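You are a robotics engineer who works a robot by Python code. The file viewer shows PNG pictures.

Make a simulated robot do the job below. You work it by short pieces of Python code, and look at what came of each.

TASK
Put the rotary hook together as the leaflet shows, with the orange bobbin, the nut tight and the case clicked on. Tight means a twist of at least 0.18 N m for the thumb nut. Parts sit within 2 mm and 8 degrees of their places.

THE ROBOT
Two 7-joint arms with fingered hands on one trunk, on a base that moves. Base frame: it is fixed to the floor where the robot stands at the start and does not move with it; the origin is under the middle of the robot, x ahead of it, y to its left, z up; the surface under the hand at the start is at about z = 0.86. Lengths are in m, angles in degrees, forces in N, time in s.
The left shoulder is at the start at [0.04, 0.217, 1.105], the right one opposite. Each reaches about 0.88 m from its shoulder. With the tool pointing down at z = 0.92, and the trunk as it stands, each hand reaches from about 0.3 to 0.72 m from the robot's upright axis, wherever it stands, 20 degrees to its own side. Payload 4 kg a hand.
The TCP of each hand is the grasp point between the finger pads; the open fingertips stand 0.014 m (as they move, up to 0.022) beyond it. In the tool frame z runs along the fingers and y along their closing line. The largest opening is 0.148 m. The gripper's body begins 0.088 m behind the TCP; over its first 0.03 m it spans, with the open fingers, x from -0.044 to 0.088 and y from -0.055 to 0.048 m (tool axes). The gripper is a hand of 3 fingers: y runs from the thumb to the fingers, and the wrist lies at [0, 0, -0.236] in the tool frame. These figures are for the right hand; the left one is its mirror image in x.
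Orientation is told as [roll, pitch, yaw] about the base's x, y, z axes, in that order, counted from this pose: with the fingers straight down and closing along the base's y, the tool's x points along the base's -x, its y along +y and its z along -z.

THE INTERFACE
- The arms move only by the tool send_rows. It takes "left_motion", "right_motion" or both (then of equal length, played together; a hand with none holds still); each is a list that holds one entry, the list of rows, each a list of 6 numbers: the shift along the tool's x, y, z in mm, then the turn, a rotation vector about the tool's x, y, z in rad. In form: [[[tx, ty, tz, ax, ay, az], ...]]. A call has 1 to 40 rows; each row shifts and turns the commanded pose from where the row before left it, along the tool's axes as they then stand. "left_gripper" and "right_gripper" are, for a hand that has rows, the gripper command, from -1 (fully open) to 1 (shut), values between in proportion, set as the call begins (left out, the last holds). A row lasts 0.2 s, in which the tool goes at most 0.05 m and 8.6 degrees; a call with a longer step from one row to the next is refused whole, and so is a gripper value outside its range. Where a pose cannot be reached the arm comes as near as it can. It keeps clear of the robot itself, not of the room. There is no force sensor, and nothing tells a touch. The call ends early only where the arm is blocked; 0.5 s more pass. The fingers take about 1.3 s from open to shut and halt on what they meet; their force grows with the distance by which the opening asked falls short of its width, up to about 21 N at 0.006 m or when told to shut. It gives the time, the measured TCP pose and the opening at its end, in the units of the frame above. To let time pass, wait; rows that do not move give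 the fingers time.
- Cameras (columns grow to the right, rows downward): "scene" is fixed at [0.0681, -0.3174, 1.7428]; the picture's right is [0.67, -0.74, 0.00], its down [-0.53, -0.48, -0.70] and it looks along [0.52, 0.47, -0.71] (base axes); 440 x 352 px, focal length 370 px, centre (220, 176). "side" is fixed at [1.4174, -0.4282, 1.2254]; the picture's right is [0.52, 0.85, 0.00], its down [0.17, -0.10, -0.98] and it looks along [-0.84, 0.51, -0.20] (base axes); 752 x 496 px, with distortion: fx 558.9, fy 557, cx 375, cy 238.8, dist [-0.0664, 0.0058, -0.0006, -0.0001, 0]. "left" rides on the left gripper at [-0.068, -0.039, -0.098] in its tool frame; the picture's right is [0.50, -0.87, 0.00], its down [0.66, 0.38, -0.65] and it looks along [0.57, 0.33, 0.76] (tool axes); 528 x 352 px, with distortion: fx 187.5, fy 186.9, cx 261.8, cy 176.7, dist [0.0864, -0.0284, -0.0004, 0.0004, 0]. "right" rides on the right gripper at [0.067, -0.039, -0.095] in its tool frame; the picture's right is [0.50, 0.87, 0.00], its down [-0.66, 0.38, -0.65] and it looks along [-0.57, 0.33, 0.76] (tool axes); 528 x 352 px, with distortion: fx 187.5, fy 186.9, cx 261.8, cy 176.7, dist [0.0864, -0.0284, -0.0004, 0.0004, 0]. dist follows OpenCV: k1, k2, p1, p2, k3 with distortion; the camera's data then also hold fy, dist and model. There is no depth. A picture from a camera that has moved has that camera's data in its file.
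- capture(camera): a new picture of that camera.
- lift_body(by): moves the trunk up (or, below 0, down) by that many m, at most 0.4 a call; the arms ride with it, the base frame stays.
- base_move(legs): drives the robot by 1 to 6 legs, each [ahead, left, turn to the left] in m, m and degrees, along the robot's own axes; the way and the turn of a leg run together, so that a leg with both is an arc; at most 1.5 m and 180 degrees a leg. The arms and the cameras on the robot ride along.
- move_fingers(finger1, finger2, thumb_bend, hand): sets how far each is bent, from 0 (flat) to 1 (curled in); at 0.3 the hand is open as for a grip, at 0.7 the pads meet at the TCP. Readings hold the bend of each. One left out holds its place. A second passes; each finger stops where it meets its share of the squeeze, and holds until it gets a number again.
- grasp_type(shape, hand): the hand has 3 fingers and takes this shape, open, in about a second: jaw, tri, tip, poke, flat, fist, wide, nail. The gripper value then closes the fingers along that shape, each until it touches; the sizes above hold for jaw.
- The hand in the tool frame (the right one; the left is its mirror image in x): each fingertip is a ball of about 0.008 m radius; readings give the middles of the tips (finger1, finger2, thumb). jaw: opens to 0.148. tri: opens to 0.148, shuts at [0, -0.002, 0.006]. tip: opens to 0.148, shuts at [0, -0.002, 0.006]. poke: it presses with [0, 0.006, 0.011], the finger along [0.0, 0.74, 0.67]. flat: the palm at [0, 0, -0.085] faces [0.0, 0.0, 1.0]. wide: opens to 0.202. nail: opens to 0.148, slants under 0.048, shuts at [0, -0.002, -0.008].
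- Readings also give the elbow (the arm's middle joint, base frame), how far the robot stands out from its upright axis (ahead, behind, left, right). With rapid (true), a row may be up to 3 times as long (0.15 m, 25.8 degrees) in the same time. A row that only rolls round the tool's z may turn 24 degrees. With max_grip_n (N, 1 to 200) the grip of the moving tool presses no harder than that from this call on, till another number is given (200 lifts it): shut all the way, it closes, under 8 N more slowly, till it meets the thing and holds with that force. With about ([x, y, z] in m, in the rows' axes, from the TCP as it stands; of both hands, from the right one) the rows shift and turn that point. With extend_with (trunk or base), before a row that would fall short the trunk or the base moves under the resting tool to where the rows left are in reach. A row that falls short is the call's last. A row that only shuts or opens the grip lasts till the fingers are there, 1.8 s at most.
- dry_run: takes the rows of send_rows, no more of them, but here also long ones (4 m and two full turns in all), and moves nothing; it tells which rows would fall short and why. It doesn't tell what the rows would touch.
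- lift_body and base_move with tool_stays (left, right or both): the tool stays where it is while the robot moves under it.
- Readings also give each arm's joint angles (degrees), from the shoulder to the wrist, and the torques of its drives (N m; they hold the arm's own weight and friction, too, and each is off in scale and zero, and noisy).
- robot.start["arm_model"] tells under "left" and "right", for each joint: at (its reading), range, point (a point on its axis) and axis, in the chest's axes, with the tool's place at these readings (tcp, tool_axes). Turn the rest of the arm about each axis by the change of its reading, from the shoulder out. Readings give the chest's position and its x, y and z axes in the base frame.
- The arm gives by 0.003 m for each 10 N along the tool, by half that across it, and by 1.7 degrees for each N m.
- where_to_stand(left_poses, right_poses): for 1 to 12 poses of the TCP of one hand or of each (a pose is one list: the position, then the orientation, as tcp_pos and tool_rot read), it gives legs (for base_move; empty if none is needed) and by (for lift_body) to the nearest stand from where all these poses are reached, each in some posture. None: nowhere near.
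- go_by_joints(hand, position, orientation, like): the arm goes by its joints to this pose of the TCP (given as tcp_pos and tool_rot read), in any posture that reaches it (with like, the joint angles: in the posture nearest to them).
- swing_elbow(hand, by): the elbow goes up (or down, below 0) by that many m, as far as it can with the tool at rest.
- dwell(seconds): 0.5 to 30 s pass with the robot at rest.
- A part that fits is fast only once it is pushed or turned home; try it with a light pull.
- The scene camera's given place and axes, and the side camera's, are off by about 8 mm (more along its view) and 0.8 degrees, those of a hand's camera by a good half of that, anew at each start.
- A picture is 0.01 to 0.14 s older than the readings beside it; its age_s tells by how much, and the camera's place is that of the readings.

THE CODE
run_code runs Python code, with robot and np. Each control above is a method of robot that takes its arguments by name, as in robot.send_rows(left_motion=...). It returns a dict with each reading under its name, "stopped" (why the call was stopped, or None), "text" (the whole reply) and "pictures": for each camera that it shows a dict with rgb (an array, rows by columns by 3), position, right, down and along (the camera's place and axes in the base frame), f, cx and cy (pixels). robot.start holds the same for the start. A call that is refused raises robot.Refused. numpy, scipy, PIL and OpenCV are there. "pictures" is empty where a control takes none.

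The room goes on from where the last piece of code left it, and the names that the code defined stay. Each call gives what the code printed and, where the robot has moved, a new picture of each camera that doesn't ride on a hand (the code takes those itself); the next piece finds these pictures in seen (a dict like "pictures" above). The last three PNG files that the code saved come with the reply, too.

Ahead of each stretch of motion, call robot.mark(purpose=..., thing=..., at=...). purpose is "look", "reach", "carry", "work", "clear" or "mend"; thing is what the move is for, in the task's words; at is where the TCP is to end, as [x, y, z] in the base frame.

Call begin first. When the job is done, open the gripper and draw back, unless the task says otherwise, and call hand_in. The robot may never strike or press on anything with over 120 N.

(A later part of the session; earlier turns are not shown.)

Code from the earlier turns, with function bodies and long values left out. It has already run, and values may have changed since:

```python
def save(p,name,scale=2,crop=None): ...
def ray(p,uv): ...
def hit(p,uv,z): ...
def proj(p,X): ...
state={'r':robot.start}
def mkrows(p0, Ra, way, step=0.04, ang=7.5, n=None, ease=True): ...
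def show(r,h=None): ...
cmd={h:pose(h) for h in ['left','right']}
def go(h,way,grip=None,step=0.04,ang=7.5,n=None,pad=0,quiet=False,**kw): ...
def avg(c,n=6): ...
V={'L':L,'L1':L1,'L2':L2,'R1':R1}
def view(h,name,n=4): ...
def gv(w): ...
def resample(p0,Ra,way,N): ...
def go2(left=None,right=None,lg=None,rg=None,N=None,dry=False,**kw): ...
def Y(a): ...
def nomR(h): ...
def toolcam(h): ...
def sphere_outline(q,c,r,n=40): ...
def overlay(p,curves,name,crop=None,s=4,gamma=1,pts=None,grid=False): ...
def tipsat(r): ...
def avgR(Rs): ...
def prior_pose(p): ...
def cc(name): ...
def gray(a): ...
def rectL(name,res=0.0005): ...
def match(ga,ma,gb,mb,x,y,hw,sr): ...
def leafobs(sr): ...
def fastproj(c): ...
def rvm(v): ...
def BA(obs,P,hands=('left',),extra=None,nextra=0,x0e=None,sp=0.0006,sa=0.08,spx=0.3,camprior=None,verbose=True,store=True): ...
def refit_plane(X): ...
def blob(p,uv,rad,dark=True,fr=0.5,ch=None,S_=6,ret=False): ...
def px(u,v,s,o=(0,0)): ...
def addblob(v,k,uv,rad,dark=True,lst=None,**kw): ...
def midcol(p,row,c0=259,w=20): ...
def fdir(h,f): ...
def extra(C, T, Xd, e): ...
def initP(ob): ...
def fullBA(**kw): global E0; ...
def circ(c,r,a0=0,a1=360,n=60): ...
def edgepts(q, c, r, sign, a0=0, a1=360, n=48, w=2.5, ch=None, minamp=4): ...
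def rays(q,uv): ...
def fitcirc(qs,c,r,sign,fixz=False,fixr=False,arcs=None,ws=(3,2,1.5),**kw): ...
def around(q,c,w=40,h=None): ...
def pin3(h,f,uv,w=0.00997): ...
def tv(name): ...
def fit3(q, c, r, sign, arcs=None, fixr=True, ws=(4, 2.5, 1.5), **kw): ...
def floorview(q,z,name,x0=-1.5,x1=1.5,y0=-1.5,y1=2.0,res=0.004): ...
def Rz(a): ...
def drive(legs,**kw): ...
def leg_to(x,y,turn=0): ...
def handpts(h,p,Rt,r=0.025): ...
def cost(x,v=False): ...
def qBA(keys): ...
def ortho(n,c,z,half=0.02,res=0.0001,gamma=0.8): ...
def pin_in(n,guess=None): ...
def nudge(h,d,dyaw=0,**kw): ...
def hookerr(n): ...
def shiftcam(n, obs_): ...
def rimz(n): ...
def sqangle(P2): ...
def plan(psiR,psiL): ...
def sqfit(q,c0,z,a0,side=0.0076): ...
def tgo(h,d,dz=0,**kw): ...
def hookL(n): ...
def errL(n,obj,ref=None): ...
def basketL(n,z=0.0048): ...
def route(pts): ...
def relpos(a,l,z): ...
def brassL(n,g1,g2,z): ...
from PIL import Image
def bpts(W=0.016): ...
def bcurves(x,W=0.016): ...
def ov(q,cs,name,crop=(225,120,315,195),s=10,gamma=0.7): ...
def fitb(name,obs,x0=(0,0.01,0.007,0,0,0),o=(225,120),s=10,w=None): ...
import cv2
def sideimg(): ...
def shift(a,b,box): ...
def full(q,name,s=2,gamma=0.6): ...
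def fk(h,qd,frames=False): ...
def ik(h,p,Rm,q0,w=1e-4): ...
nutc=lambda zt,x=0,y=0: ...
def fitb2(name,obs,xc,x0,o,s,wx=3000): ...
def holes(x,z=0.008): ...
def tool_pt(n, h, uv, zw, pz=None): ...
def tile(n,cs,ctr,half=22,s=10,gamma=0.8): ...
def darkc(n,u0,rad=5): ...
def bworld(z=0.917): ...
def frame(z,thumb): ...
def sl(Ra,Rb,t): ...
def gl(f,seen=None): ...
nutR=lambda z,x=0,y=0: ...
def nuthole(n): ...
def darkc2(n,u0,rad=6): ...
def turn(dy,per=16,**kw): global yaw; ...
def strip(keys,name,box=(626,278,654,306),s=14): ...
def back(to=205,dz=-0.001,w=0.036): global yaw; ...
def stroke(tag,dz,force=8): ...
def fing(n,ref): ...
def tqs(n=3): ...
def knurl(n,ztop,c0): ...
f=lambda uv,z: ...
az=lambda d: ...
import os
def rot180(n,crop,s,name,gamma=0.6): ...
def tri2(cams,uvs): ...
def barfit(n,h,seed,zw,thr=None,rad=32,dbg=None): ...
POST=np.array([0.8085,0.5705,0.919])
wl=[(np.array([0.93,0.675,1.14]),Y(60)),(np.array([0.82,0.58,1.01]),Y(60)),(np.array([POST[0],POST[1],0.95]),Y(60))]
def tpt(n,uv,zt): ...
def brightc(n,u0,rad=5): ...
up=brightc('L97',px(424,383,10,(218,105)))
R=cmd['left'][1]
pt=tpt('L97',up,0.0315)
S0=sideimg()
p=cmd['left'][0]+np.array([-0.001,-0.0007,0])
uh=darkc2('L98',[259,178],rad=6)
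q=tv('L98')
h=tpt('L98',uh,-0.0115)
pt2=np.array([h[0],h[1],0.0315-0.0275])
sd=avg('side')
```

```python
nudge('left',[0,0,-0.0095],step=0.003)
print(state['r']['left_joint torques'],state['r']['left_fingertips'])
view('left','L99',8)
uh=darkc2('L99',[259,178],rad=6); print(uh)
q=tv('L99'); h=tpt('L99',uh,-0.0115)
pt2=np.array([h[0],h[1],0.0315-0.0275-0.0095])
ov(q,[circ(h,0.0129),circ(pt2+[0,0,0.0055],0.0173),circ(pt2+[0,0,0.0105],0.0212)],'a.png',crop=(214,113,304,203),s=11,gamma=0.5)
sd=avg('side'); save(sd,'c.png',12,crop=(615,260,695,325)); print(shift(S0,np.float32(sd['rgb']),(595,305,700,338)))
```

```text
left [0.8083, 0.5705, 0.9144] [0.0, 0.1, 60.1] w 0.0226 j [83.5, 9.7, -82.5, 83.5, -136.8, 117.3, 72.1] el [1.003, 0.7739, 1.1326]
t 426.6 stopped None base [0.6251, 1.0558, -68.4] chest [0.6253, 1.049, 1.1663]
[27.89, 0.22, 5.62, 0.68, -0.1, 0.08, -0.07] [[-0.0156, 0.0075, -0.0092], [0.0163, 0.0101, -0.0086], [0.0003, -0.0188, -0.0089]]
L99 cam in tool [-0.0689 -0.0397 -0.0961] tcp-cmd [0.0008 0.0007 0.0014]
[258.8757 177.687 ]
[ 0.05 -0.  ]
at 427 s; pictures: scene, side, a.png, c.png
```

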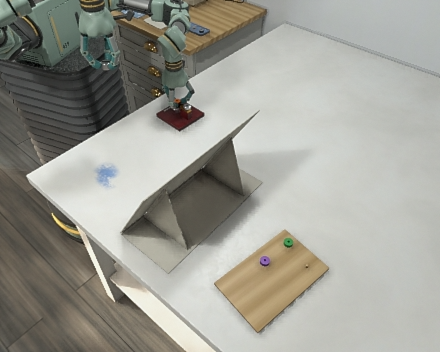

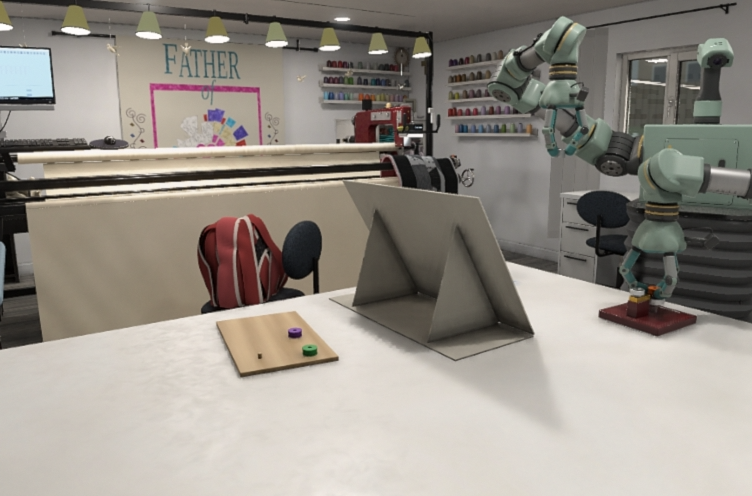

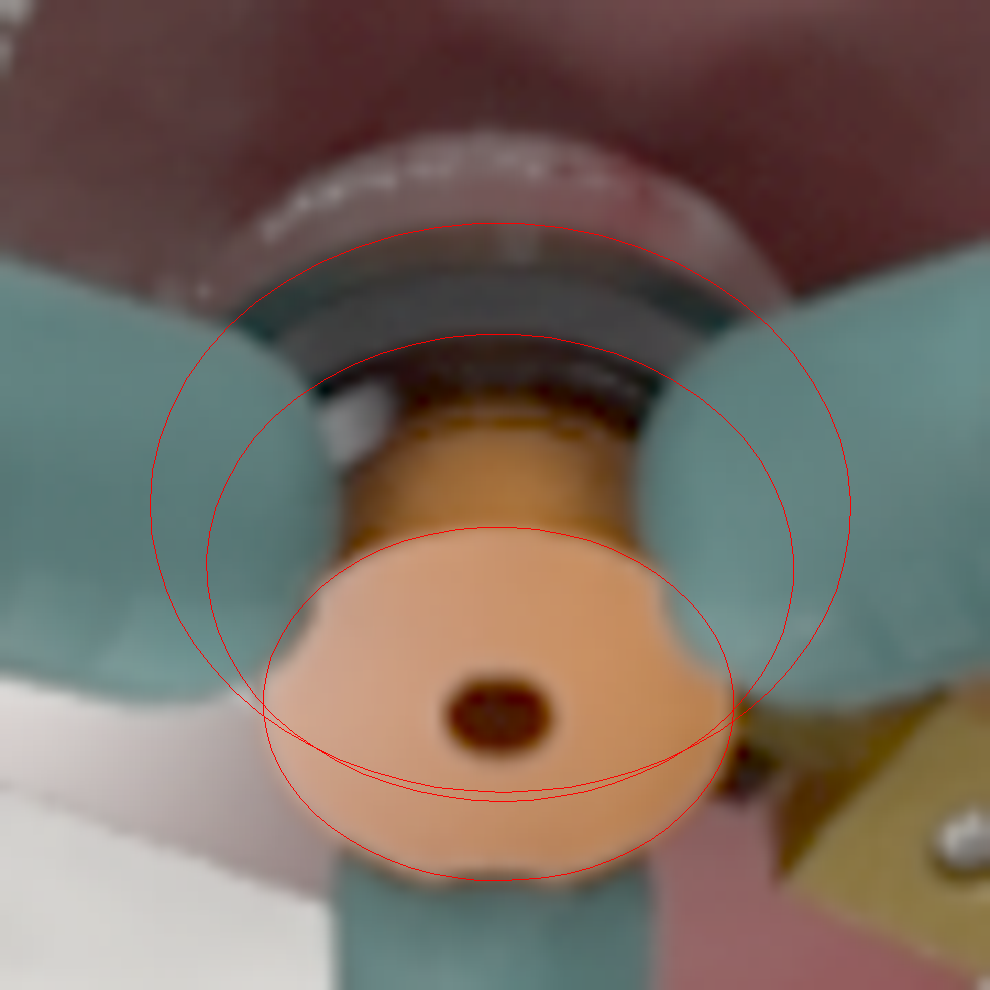

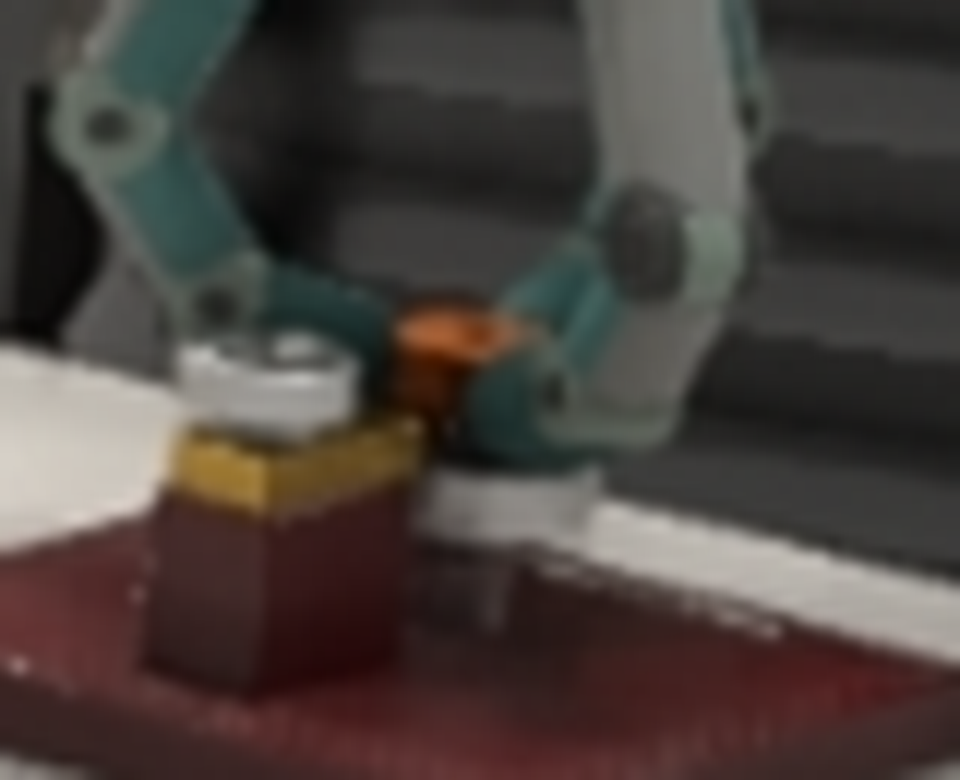

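```python
robot.mark(purpose='clear',thing='orange bobbin',at=[0.8075,0.5698,0.96])
tgo('left',[0,0,0.0008],grip=gv(0.036),pad=2)
view('left','L100',8)
q=tv('L100')
ov(q,[circ(pt2+[0,0,-0.0008],0.003)],'a.png',crop=(214,113,304,203),s=11,gamma=0.5)
sd=avg('side'); save(sd,'c.png',12,crop=(615,260,695,325))
```

```text
left [0.8069, 0.5707, 0.9129] [0.0, 0.1, 60.1] w 0.0358 j [83.3, 9.7, -82.5, 83.5, -136.9, 117.2, 72.1] el [1.0046, 0.7738, 1.127]
t 428.2 stopped None base [0.6251, 1.0558, -68.4] chest [0.6254, 1.049, 1.1663]
L100 cam in tool [-0.0695 -0.0397 -0.097 ] tcp-cmd [-0.0006  0.0009  0.0007]
at 428 s; pictures: scene, side, a.png, c.png
```

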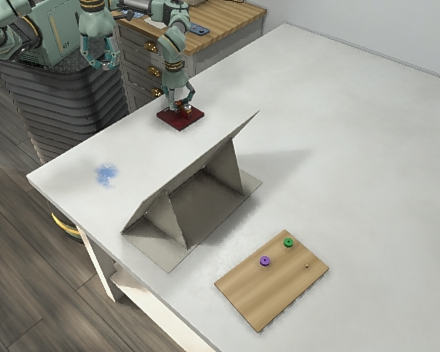

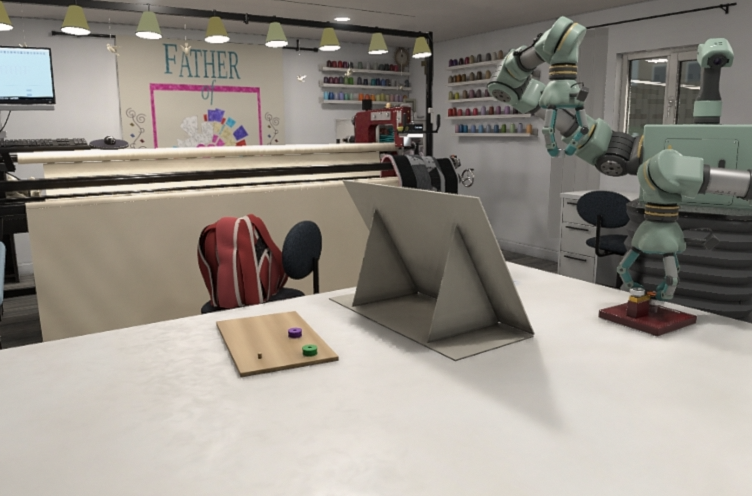

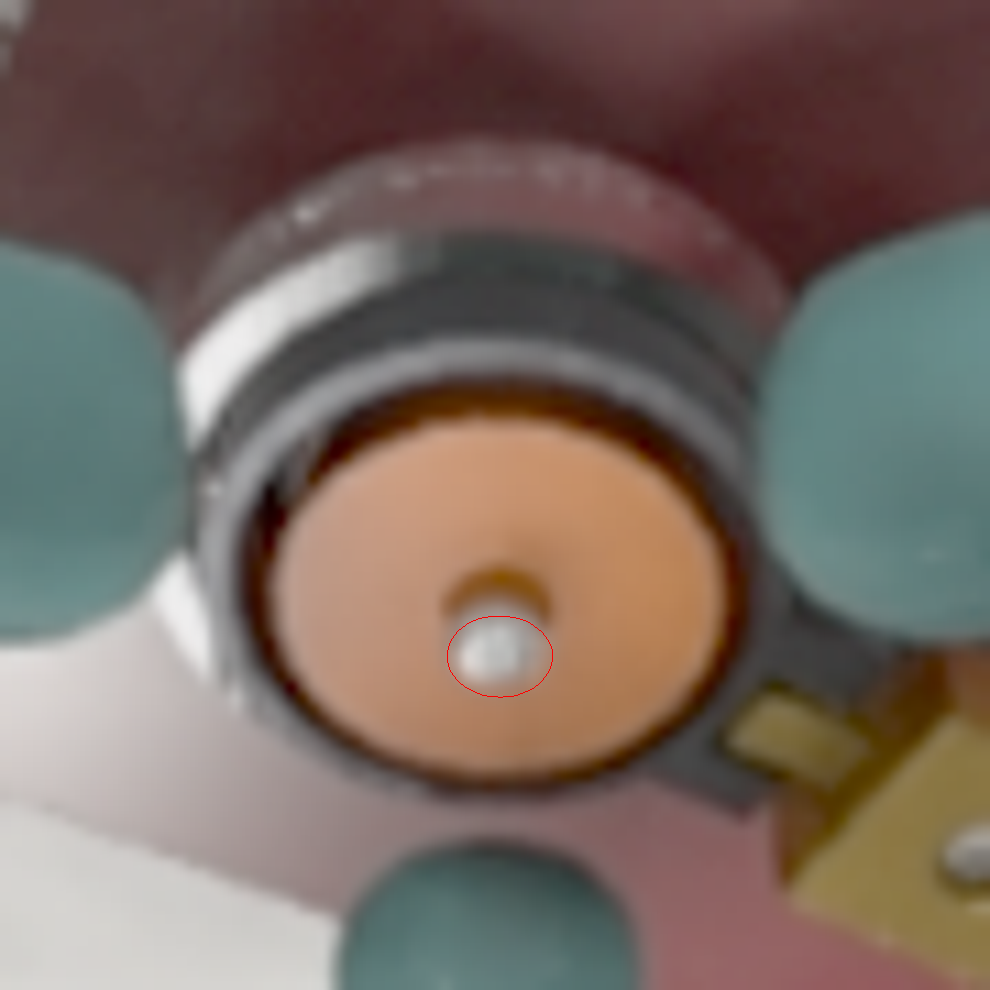

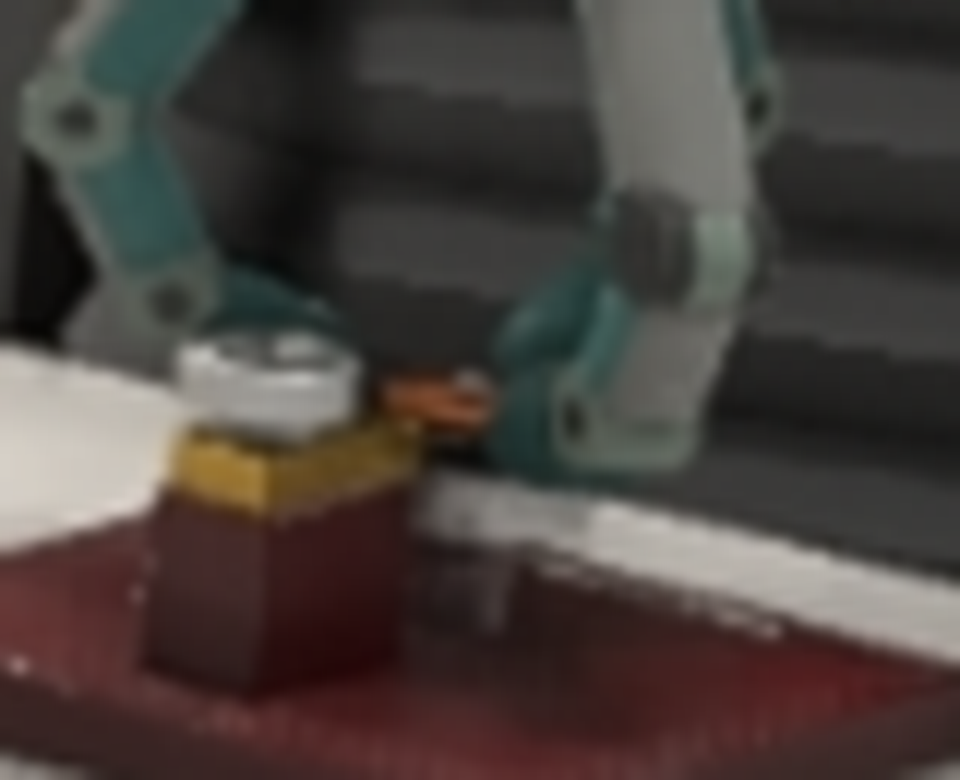

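```python
R=cmd['left'][1]
up=px(495,655,11,(214,113))
for zt in (-0.007,-0.006,-0.005): print('post',zt,np.round(R@tpt('L100',up,zt)*1000,1))
pts=[px(u,v,11,(214,113)) for u,v in [(272,595),(728,600),(500,415),(500,776),(335,462),(668,468),(340,725),(660,730)]]
def cfit(P):
    P=np.array(P)[:,:2]; A=np.c_[2*P,np.ones(len(P))]; s=np.linalg.lstsq(A,(P**2).sum(1),rcond=None)[0]; return s[:2],np.sqrt(s[2]+s[0]**2+s[1]**2)
for zt in (-0.003,-0.002,-0.001,0):
    c,r_=cfit([R@tpt('L100',u_,zt) for u_ in pts]); print('bobbin top',zt,np.round(c*1000,1),round(r_*1000,2))
view('right','R87',8)
q=tv('R87')
ov(q,[circ([0,0,0.0],0.0139),circ([0,0,0.019],0.0139)],'a.png',crop=(228,125,292,187),s=15,gamma=1.6)
```

```text
post -0.007 [ 0.6 -0.5  7. ]
post -0.006 [-0.2 -0.9  6. ]
post -0.005 [-0.9 -1.2  5. ]
bobbin top -0.003 [ 0.9 -0.6] 13.32
bobbin top -0.002 [ 0.2 -1. ] 13.46
bobbin top -0.001 [-0.5 -1.4] 13.6
bobbin top 0 [-1.2 -1.7] 13.74
R87 cam in tool [ 0.0674 -0.0374 -0.0961] tcp-cmd [-0.0007  0.0004  0.0011]
at 428 s; pictures: a.png
```

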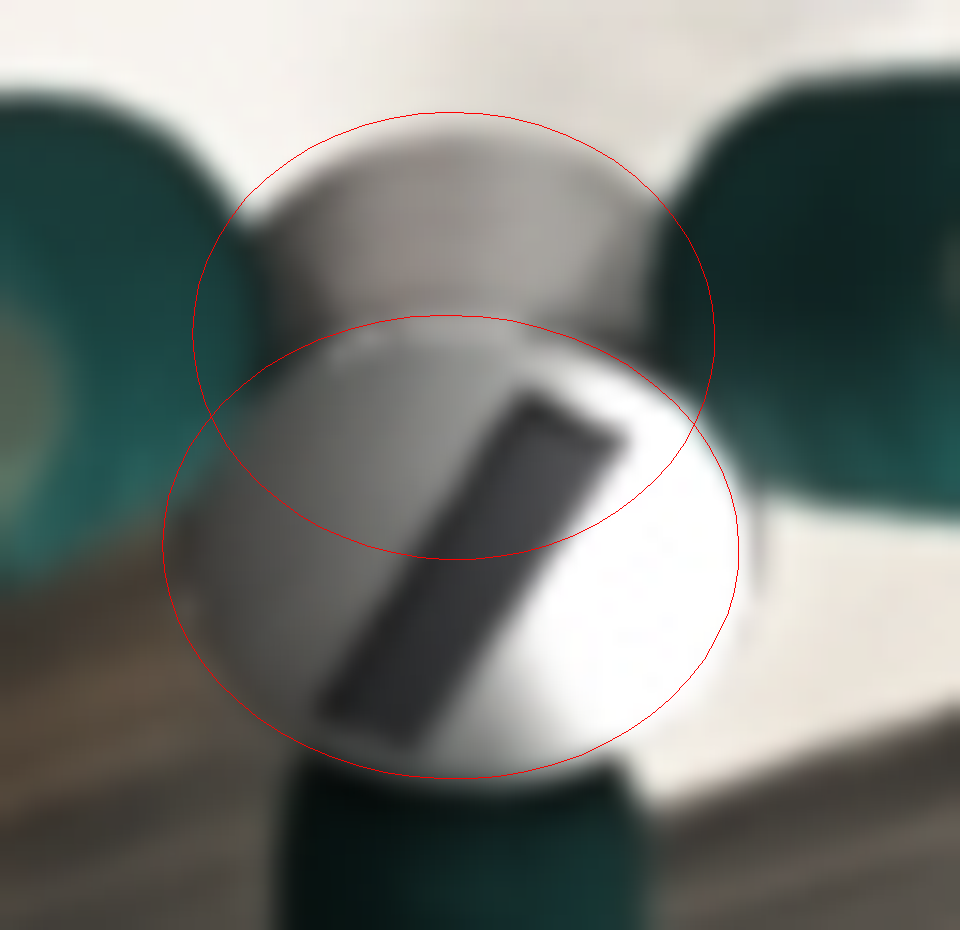

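```python
cs=[px(u,v,15,(228,125)) for u,v in [(527,382),(630,435),(405,754),(313,712)]]
Rt=Y(180)
P=np.array([Rt@tpt('R87',c,-0.0008) for c in cs])*1000
print(np.round(P,1)); a=(P[0]+P[1])/2-(P[2]+P[3])/2; print('az',np.degrees(np.arctan2(a[1],a[0])),'len',np.linalg.norm(a),'centre',P.mean(0))
pts=[px(u,v,15,(228,125)) for u,v in [(168,545),(764,550),(465,322),(465,795),(700,412),(655,735),(260,385),(235,700)]]
c,r_=cfit([Rt@tpt('R87',u_,0.0) for u_ in pts]); print(np.round(c*1000,2),r_*1000)
print(np.round(Rt@np.array(state['r']['right_fingertips']).mean(0)*1000,1))
# holder's yaw from the left camera
q=cc('L97')
c1=hit(q,px(485,-1,2),0.878); c2=hit(q,px(751,201,2),0.878); c3=hit(q,px(578,381,2),0.878)
print(c1,c2,c3,np.degrees(np.arctan2(*(c1-c2)[1::-1])),np.degrees(np.arctan2(*(c2-c3)[1::-1])))
```

```text
[[ 11.2   2.3   0.8]
 [ 11.1  -3.3   0.8]
 [-11.2  -3.7   0.8]
 [-11.1   1.7   0.8]]
az 1.4116504401999452 len 22.27890430749523 centre [-0.0119 -0.7387  0.8   ]
[-0.17 -0.96] 14.287054137677606
[ 0.2 -1.  -5.6]
[0.8726 0.6192 0.878 ] [0.8726 0.4925 0.878 ] [0.7459 0.4929 0.878 ] 89.98775160021661 -0.17417218309765056
at 428 s; pictures: none, as the robot has not moved
```

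```python
pl=cmd['left'][0]
wl=[(pl+[0,0,0.06],Y(60)),(np.array([0.90,0.645,1.09]),Y(55)),(np.array([1.01,0.745,1.16]),Y(45))]
wr=[(np.array([0.70,0.568,1.13]),Y(155)),(np.array([0.80,0.5705,1.03]),Y(176)),(np.array([0.808,0.5708,0.975]),Y(178.7))]
rl=mkrows(*cmd['left'],resample(*cmd['left'],wl,11),n=1); rr=mkrows(*cmd['right'],resample(*cmd['right'],wr,11),n=1)
Z=[[0.]*6]
a=dict(left_motion=[rl+Z*6],right_motion=[Z*6+rr])
print(robot.dry_run(**a)['text'])
robot.mark(purpose='carry',thing='case',at=[0.808,0.5708,0.928])
r=robot.send_rows(**a); state['r']=r
cmd['left']=wl[-1]; cmd['right']=wr[-1]
if r['stopped']: print(r['text'])
show(r)
view('right','R88',8); full(V['R88'],'a.png',gamma=0.9)
q=cc('R88')
ov(q,[circ(POST,0.003),circ([POST[0],POST[1],0.9145],0.013)],'b.png',crop=(218,90,298,190),s=10,gamma=0.9)
sd=avg('side'); save(sd,'c.png',8,crop=(590,230,710,345))
```

```text
every row is in reach
left fingertips at the last pose, as now bent (base frame): [[1.018, 0.771, 1.168], [0.986, 0.739, 1.168], [1.029, 0.727, 1.168]]
right fingertips at the last pose, as now bent (base frame): [[0.826, 0.56, 0.97], [0.791, 0.56, 0.971], [0.81, 0.589, 0.971]]
left [1.0106, 0.7457, 1.1604] [0.1, 0.2, 45.3] w 0.0358 j [117.7, 46.4, -85.1, 103.8, -118.0, 139.3, 32.5] el [1.1554, 0.9659, 1.2959]
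right [0.8081, 0.57, 0.9778] [0.3, 0.0, 178.7] w 0.0254 j [104.4, 11.4, -103.5, 85.2, -104.9, 97.0, -115.4] el [0.5273, 0.5922, 1.2491]
t 432.9 stopped None base [0.6251, 1.0558, -68.4] chest [0.6283, 1.0496, 1.1663]
R88 cam in tool [ 0.0681 -0.038  -0.0951] tcp-cmd [ 0.0001 -0.0008  0.0028]
at 433 s; pictures: scene, side, a.png, b.png, c.png
```

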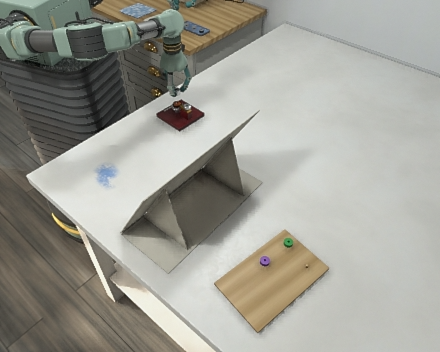

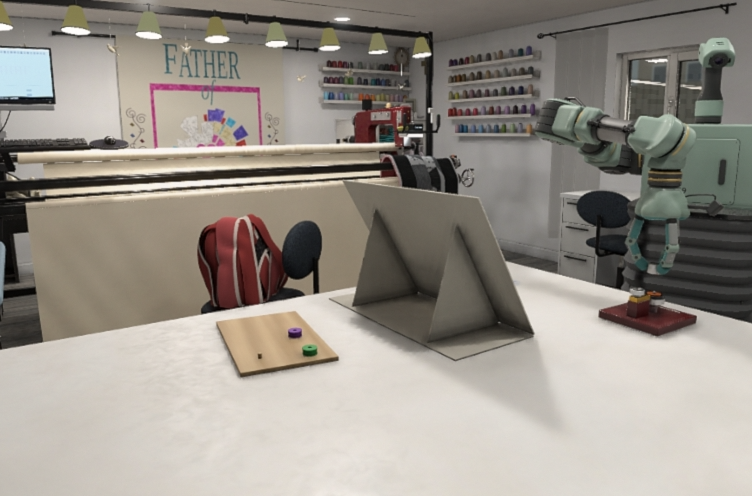

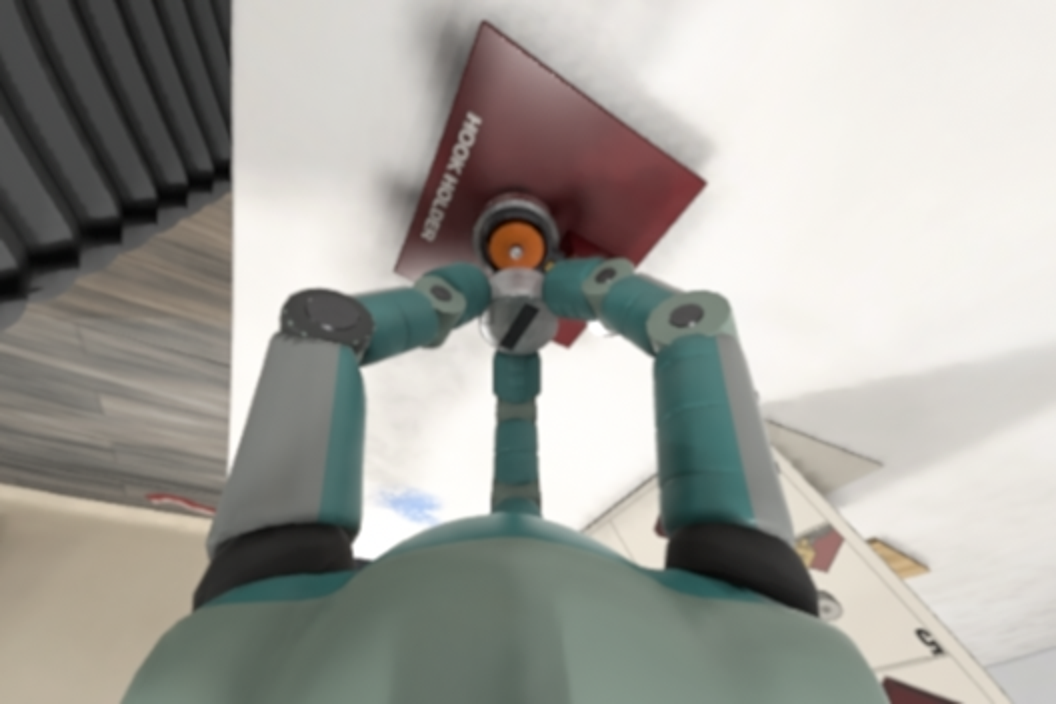

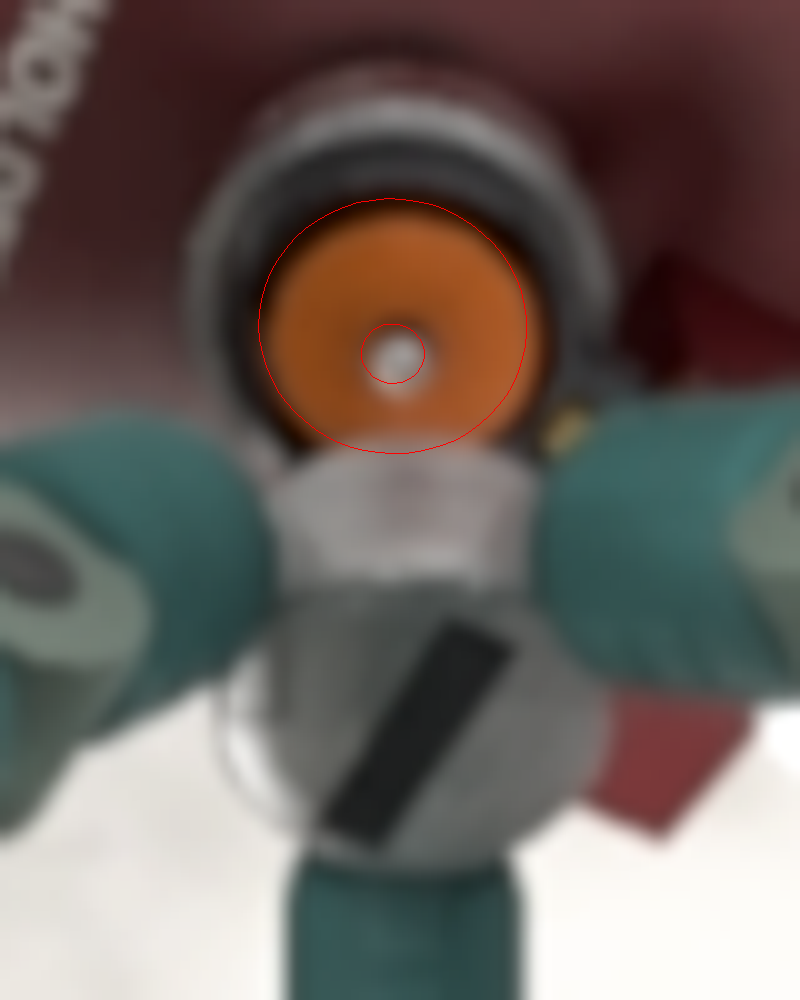

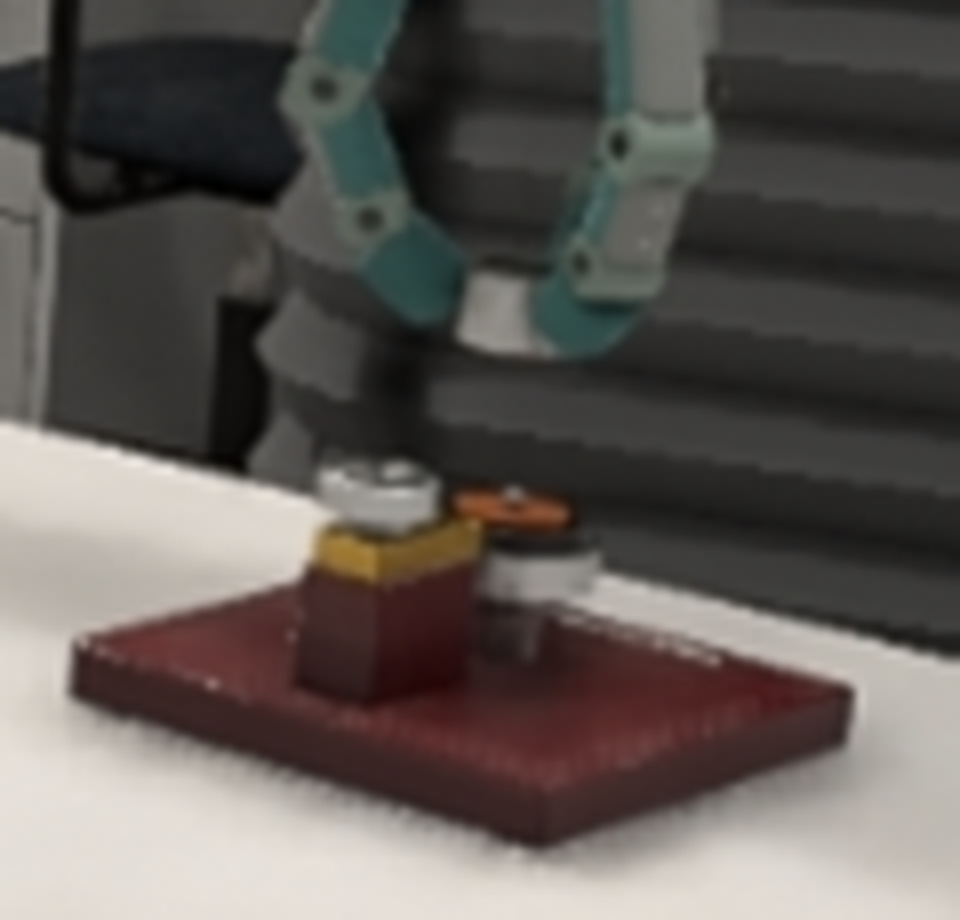

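```python
R=cmd['right'][1]
o_=(218,90)
pts=[px(u,v,10,o_) for u,v in [(266,335),(545,340),(403,207),(305,243),(503,245),(303,430),(505,432)]]
def orange_edge(n,seed,rad=22,s=6):
    im=np.float32(V[n]['rgb']); x0,y0=int(seed[0])-rad,int(seed[1])-rad
    G=cv2.resize((im[...,0]-im[...,2])[y0:y0+2*rad,x0:x0+2*rad],None,fx=s,fy=s,interpolation=cv2.INTER_CUBIC)
    m=np.uint8(G>np.percentile(G[G>0.5*G.max()],50)*0.5)
    cnt=max(cv2.findContours(m,cv2.RETR_EXTERNAL,cv2.CHAIN_APPROX_NONE)[0],key=len)[:,0]
    return (cnt+0.5)/s-0.5+[x0,y0]
E=orange_edge('R88',[258,123]); E=E[E[:,1]<130.5]
for zt in (0.061,0.0625,0.064):
    c,r_=cfit([R@tpt('R88',u_,zt) for u_ in E[::4]]); print('bobbin',zt,np.round(c*1000,2),round(r_*1000,2))
up=px(398,362,10,o_)
print('post',np.round(R@tpt('R88',up,0.058)*1000,1))
cs=[px(u,v,10,o_) for u,v in [(452,616),(518,650),(375,855),(318,825)]]
P=np.array([R@tpt('R88',c,-0.0008) for c in cs])*1000; a=(P[0]+P[1])/2-(P[2]+P[3])/2; print('bar az',np.degrees(np.arctan2(a[1],a[0])),'len',np.linalg.norm(a),'centre',P.mean(0))
SDa=avg('side',12)
print(proj(SDa,np.array([[0.8085,0.5705,z] for z in (0.9145,0.919,0.958,0.977)])))
q=tv('R88'); cc_=R.T@(P.mean(0)/1000); cc_[2]=0
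ov(q,[circ(cc_,0.0143),circ(cc_+[0,0,0.0185],0.0143),circ(cc_+[0,0,0.0625],0.013)],'a.png',crop=(228,100,292,185),s=13,gamma=0.9)
save(SDa,'c.png',20,crop=(635,255,680,305))
```

```text
bobbin 0.061 [-0.07  0.1 ] 13.27
bobbin 0.0625 [-0.71 -0.23] 13.38
bobbin 0.064 [-1.35 -0.56] 13.5
post [ -0.5   0.6 -58. ]
bar az 0.4953147268254764 len 21.357020697951906 centre [-0.357  -1.2235  0.8   ]
[[647.8924 290.1352]
 [648.1223 287.9393]
 [650.1066 268.7492]
 [651.0674 259.2973]]
at 433 s; pictures: a.png, c.png
```

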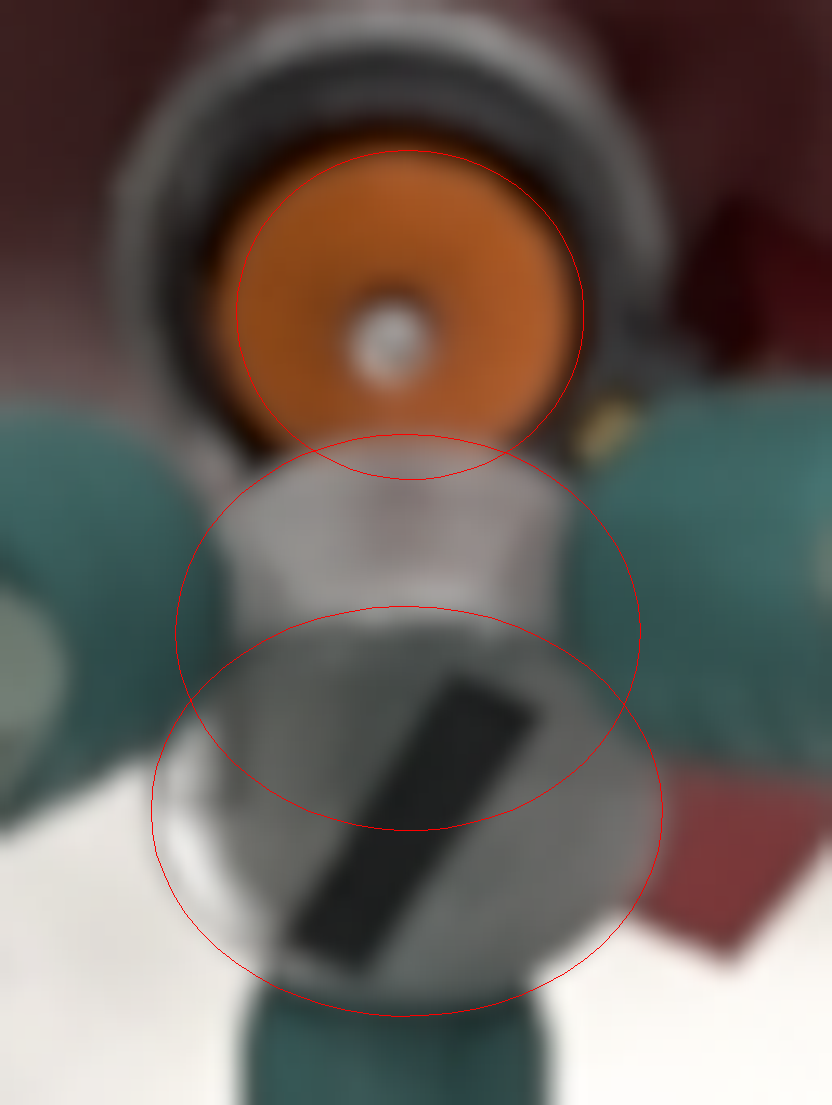

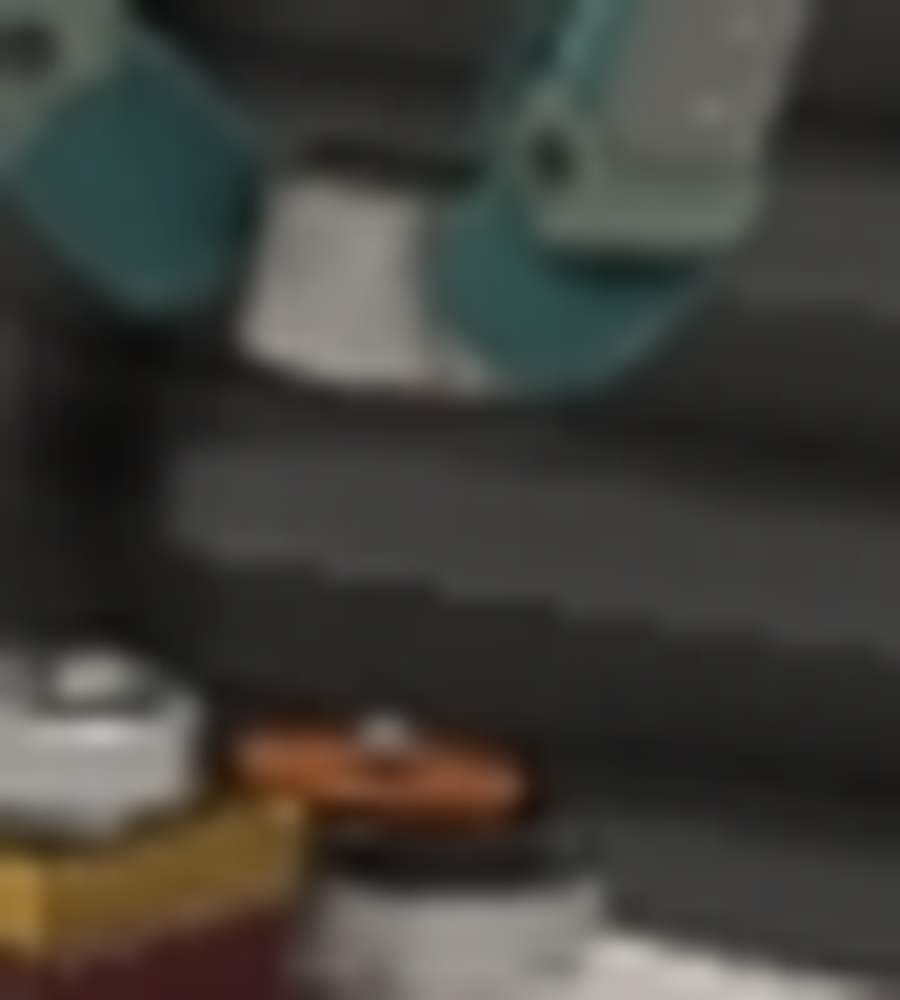

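```python
S0=np.float32(SDa['rgb'])
p=cmd['right'][0]+np.array([0.00075,0.0015,0])
go('right',[(np.array([p[0],p[1],0.955]),Y(178.3)),(np.array([p[0],p[1],0.937]),Y(178.3))],step=0.012)
print(state['r']['right_joint torques'],state['r']['right_fingertips'])
view('right','R89',8)
R=cmd['right'][1]
q=tv('R89')
ov(q,[circ(cc_,0.0143),circ(cc_+[0,0,0.0185],0.0143),circ(cc_+[0,0,0.0235],0.0173),circ(cc_+[0,0,0.0285],0.0212)],'a.png',crop=(218,105,300,185),s=12,gamma=0.7)
SDb=avg('side',12); save(SDb,'c.png',20,crop=(630,262,680,312))
```

```text
right [0.8115, 0.5714, 0.9371] [0.2, -0.2, 178.2] w 0.0254 j [100.6, 11.0, -104.7, 85.7, -107.0, 93.7, -112.3] el [0.5329, 0.5897, 1.2258]
t 434.2 stopped None base [0.6251, 1.0558, -68.4] chest [0.6285, 1.0495, 1.1663]
[17.93, 1.59, 4.62, -1.67, -0.18, 0.2, 0.04] [[0.0169, 0.0088, 0.0052], [-0.0177, 0.0105, 0.0062], [0.0011, -0.0194, 0.005]]
R89 cam in tool [ 0.0654 -0.0381 -0.0973] tcp-cmd [ 0.0027 -0.0009  0.0001]
at 434 s; pictures: scene, side, a.png, c.png
```

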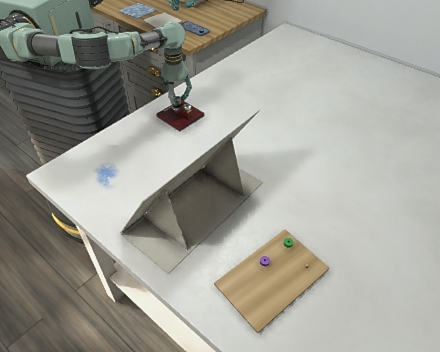

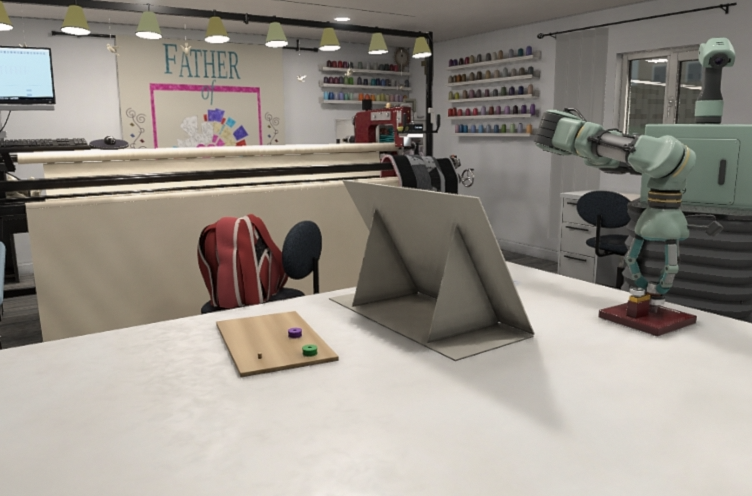

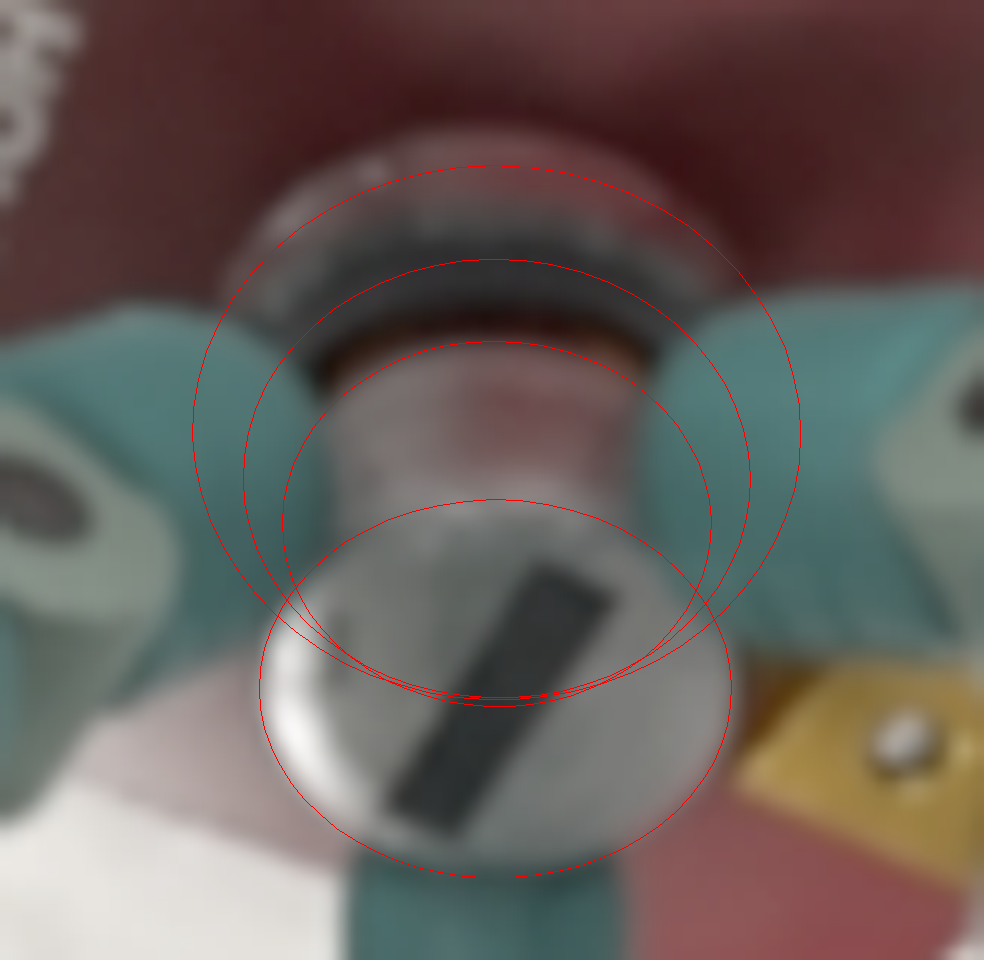

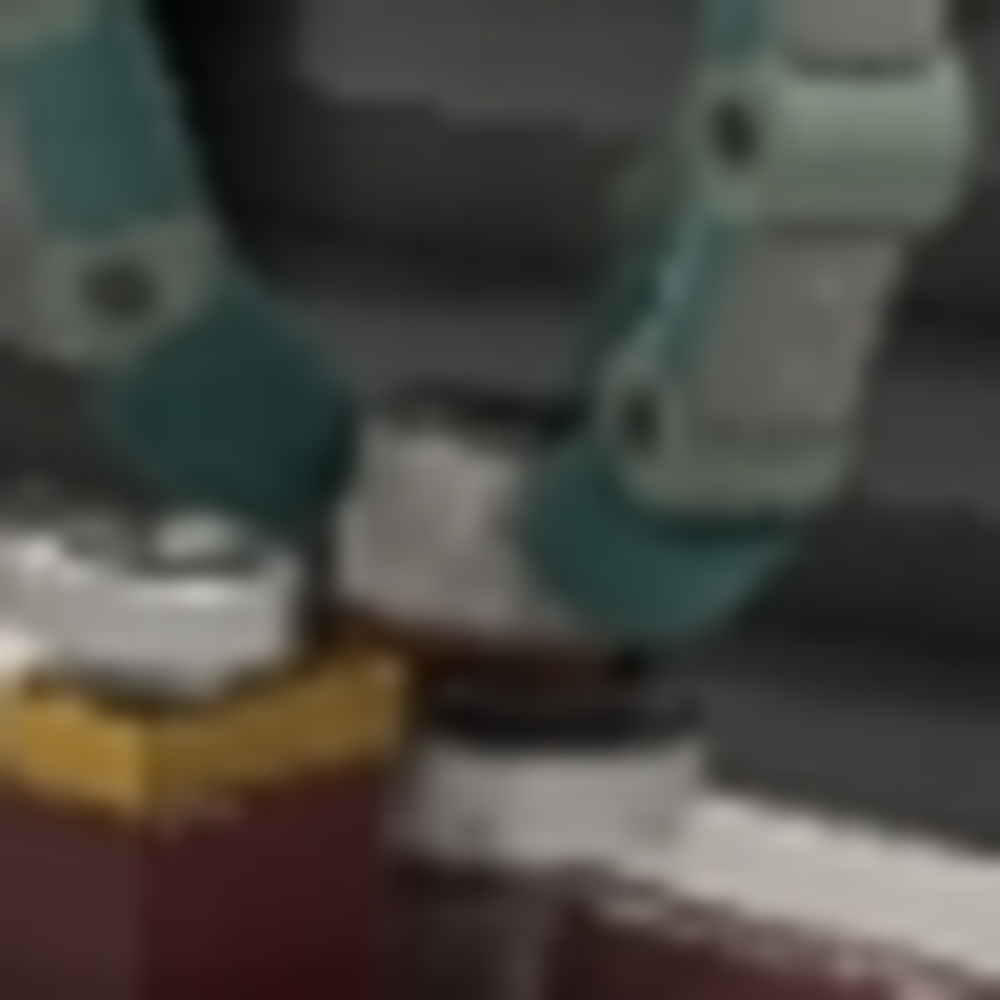

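```python
from scipy.optimize import minimize, least_squares
from scipy.ndimage import map_coordinates, gaussian_filter
def rect(n,t,R,grid):
    # sample picture n on world points (relative to the bobbin axis); t = TCP position in that frame
    q=tv(n); X=(grid-t)@R
    uv=proj(q,X); g=gaussian_filter(np.float32(V[n]['rgb']),(0.6,0.6,0))
    return np.stack([map_coordinates(g[...,k],[uv[:,1],uv[:,0]],order=1,mode='nearest') for k in range(3)],1),uv
def actR(n): return V[n]['Rt']
t88=np.array([-0.00035,-0.0003,0.060])   # TCP over the bobbin's top centre
xs,ys=np.meshgrid(np.arange(-0.01,0.075,0.001),np.arange(-0.09,0.06,0.001))
G=np.c_[xs.ravel(),ys.ravel(),np.full(xs.size,0.878-0.915)]
for n,t in (('R88',t88),('R89',t88+[0.002,0.001,-0.038])):
    a,uv=rect(n,t,V[n]['cmd'][1],G)
    Image.fromarray(np.uint8(np.clip(a.reshape(xs.shape+(3,)),0,255))[::-1]).resize((xs.shape[1]*6,xs.shape[0]*6),Image.BICUBIC).save(n+'.png')
Image.fromarray(np.hstack([np.array(Image.open(n+'.png')) for n in ('R88','R89')])).save('a.png'); os.remove('R88.png'); os.remove('R89.png')
A=np.float32(SDa['rgb']);B=np.float32(SDb['rgb'])
def shift0(a,b,box,d0):
    x0,y0,x1,y1=box
    A=cv2.cvtColor(a,cv2.COLOR_RGB2GRAY); B=cv2.cvtColor(b,cv2.COLOR_RGB2GRAY)
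    T=A[y0:y1,x0:x1]; W=np.float32([[1,0,x0+d0[0]],[0,1,y0+d0[1]]])
    _,W=cv2.findTransformECC(T,B,W,cv2.MOTION_TRANSLATION,(3,200,1e-6),None,1)
    return np.round(W[:,2]-[x0,y0],2)
for box in [(644,262,672,274),(657,246,674,272),(645,263,657,273)]: print(box,shift0(A,B,box,(-0.5,19)))
```

```text
(644, 262, 672, 274) [-0.08 19.29]
(657, 246, 674, 272) [-0.62 20.05]
(645, 263, 657, 273) [-0.37 19.01]
at 434 s; pictures: a.png
```

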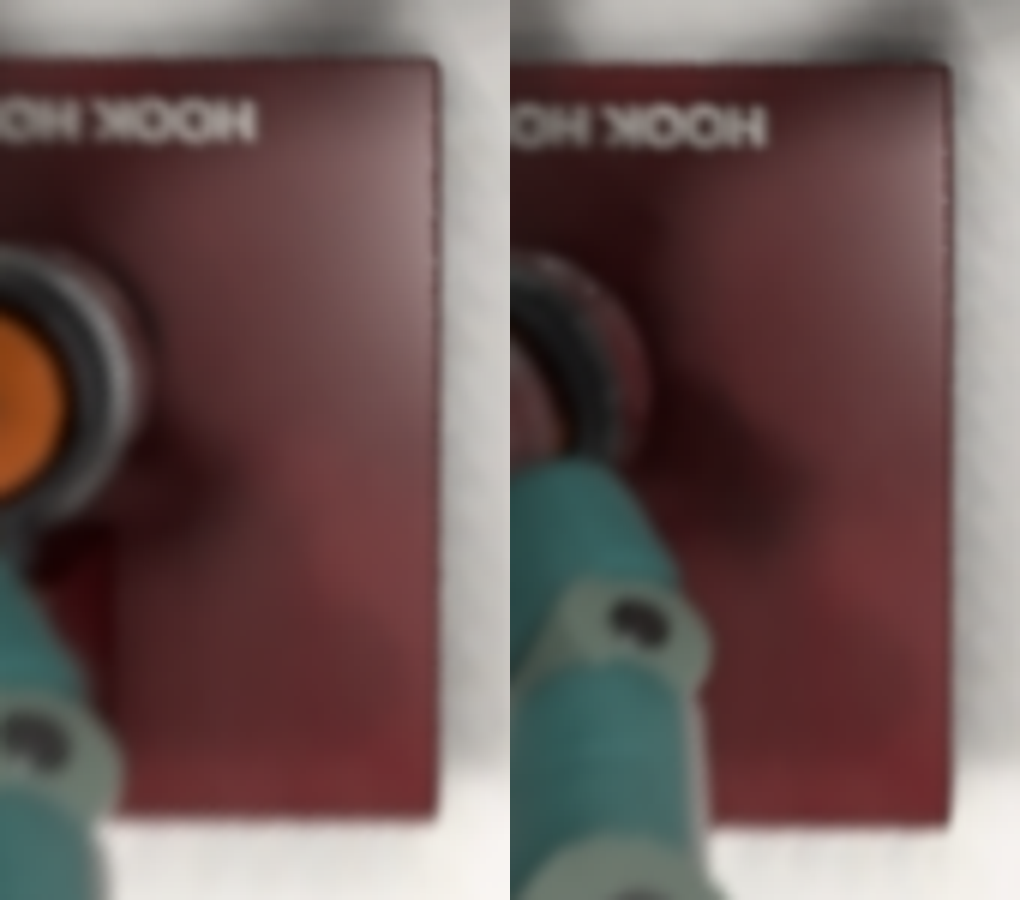

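```python
nudge('right',[-0.0012,-0.0006,-0.002])
print(state['r']['right_joint torques'],state['r']['right_fingertips'])
view('right','R90',8)
def fitT(n,t0,ref='R88',tref=t88,show_=None):
    xs,ys=np.meshgrid(np.arange(0.02,0.07,0.0007),np.arange(-0.085,0.055,0.0007))
    m=((xs>0.055)&(ys>-0.06))|(ys>0.028)|((xs>0.045)&(ys<-0.072))
    G=np.c_[xs[m],ys[m],np.full(m.sum(),0.878-0.915)]
    def feat(n,t):
        f=lambda g:np.log(rect(n,t,V[n]['cmd'][1],g)[0].mean(1)+20)
        return np.r_[f(G+[0.0008,0,0])-f(G-[0.0008,0,0]),f(G+[0,0.0008,0])-f(G-[0,0.0008,0])]
    a=feat(ref,tref)
    s=least_squares(lambda x:feat(n,x/1000)-a,np.array(t0)*1000,diff_step=None,x_scale=1,method='lm',jac='2-point') if False else minimize(lambda x:((feat(n,x/1000)-a)**2).sum(),np.array(t0)*1000,method='Nelder-Mead',options=dict(xatol=0.02,fatol=1e-3,initial_simplex=np.array(t0)*1000+np.vstack([np.zeros(3),np.eye(3)*0.7])))
    return s.x
t89=fitT('R89',t88+[0.002,0.002,-0.038]); t90=fitT('R90',t88+[0.001,0.0015,-0.040]); print(t88*1000,t89,t90)
SDc=avg('side',12); save(SDc,'c.png',20,crop=(630,262,680,312))
for box in [(644,281,672,293),(657,266,674,292),(645,282,657,292)]: print(box,shift0(np.float32(SDb['rgb']),np.float32(SDc['rgb']),box,(-0.5,1)))
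q=tv('R90')
ov(q,[circ(cc_,0.0143),circ(cc_+[0,0,0.0185],0.0143),circ(cc_+[0,0,0.0215],0.0173),circ(cc_+[0,0,0.0265],0.0212)],'a.png',crop=(218,105,300,185),s=12,gamma=0.7)
```

```text
right [0.8092, 0.571, 0.9361] [0.3, -0.2, 178.2] w 0.0254 j [100.5, 11.3, -104.8, 86.0, -107.1, 93.5, -112.2] el [0.5295, 0.5882, 1.2254]
t 434.8 stopped None base [0.6251, 1.0558, -68.4] chest [0.6285, 1.0496, 1.1663]
[17.33, 1.1, 4.81, -1.4, -0.03, 0.12, 0.04] [[0.0169, 0.0088, 0.0052], [-0.0177, 0.0105, 0.0062], [0.0011, -0.0194, 0.005]]
R90 cam in tool [ 0.0664 -0.0393 -0.097 ] tcp-cmd [ 0.0016 -0.0007  0.0011]
[-0.35 -0.3  60.  ] [ 1.3078  1.7307 21.6048] [-0.5225  1.1387 20.5108]
(644, 281, 672, 293) [-0.96  0.31]
(657, 266, 674, 292) [-1.11  0.31]
(645, 282, 657, 292) [-1.07  0.37]
at 435 s; pictures: scene, side, c.png, a.png
```

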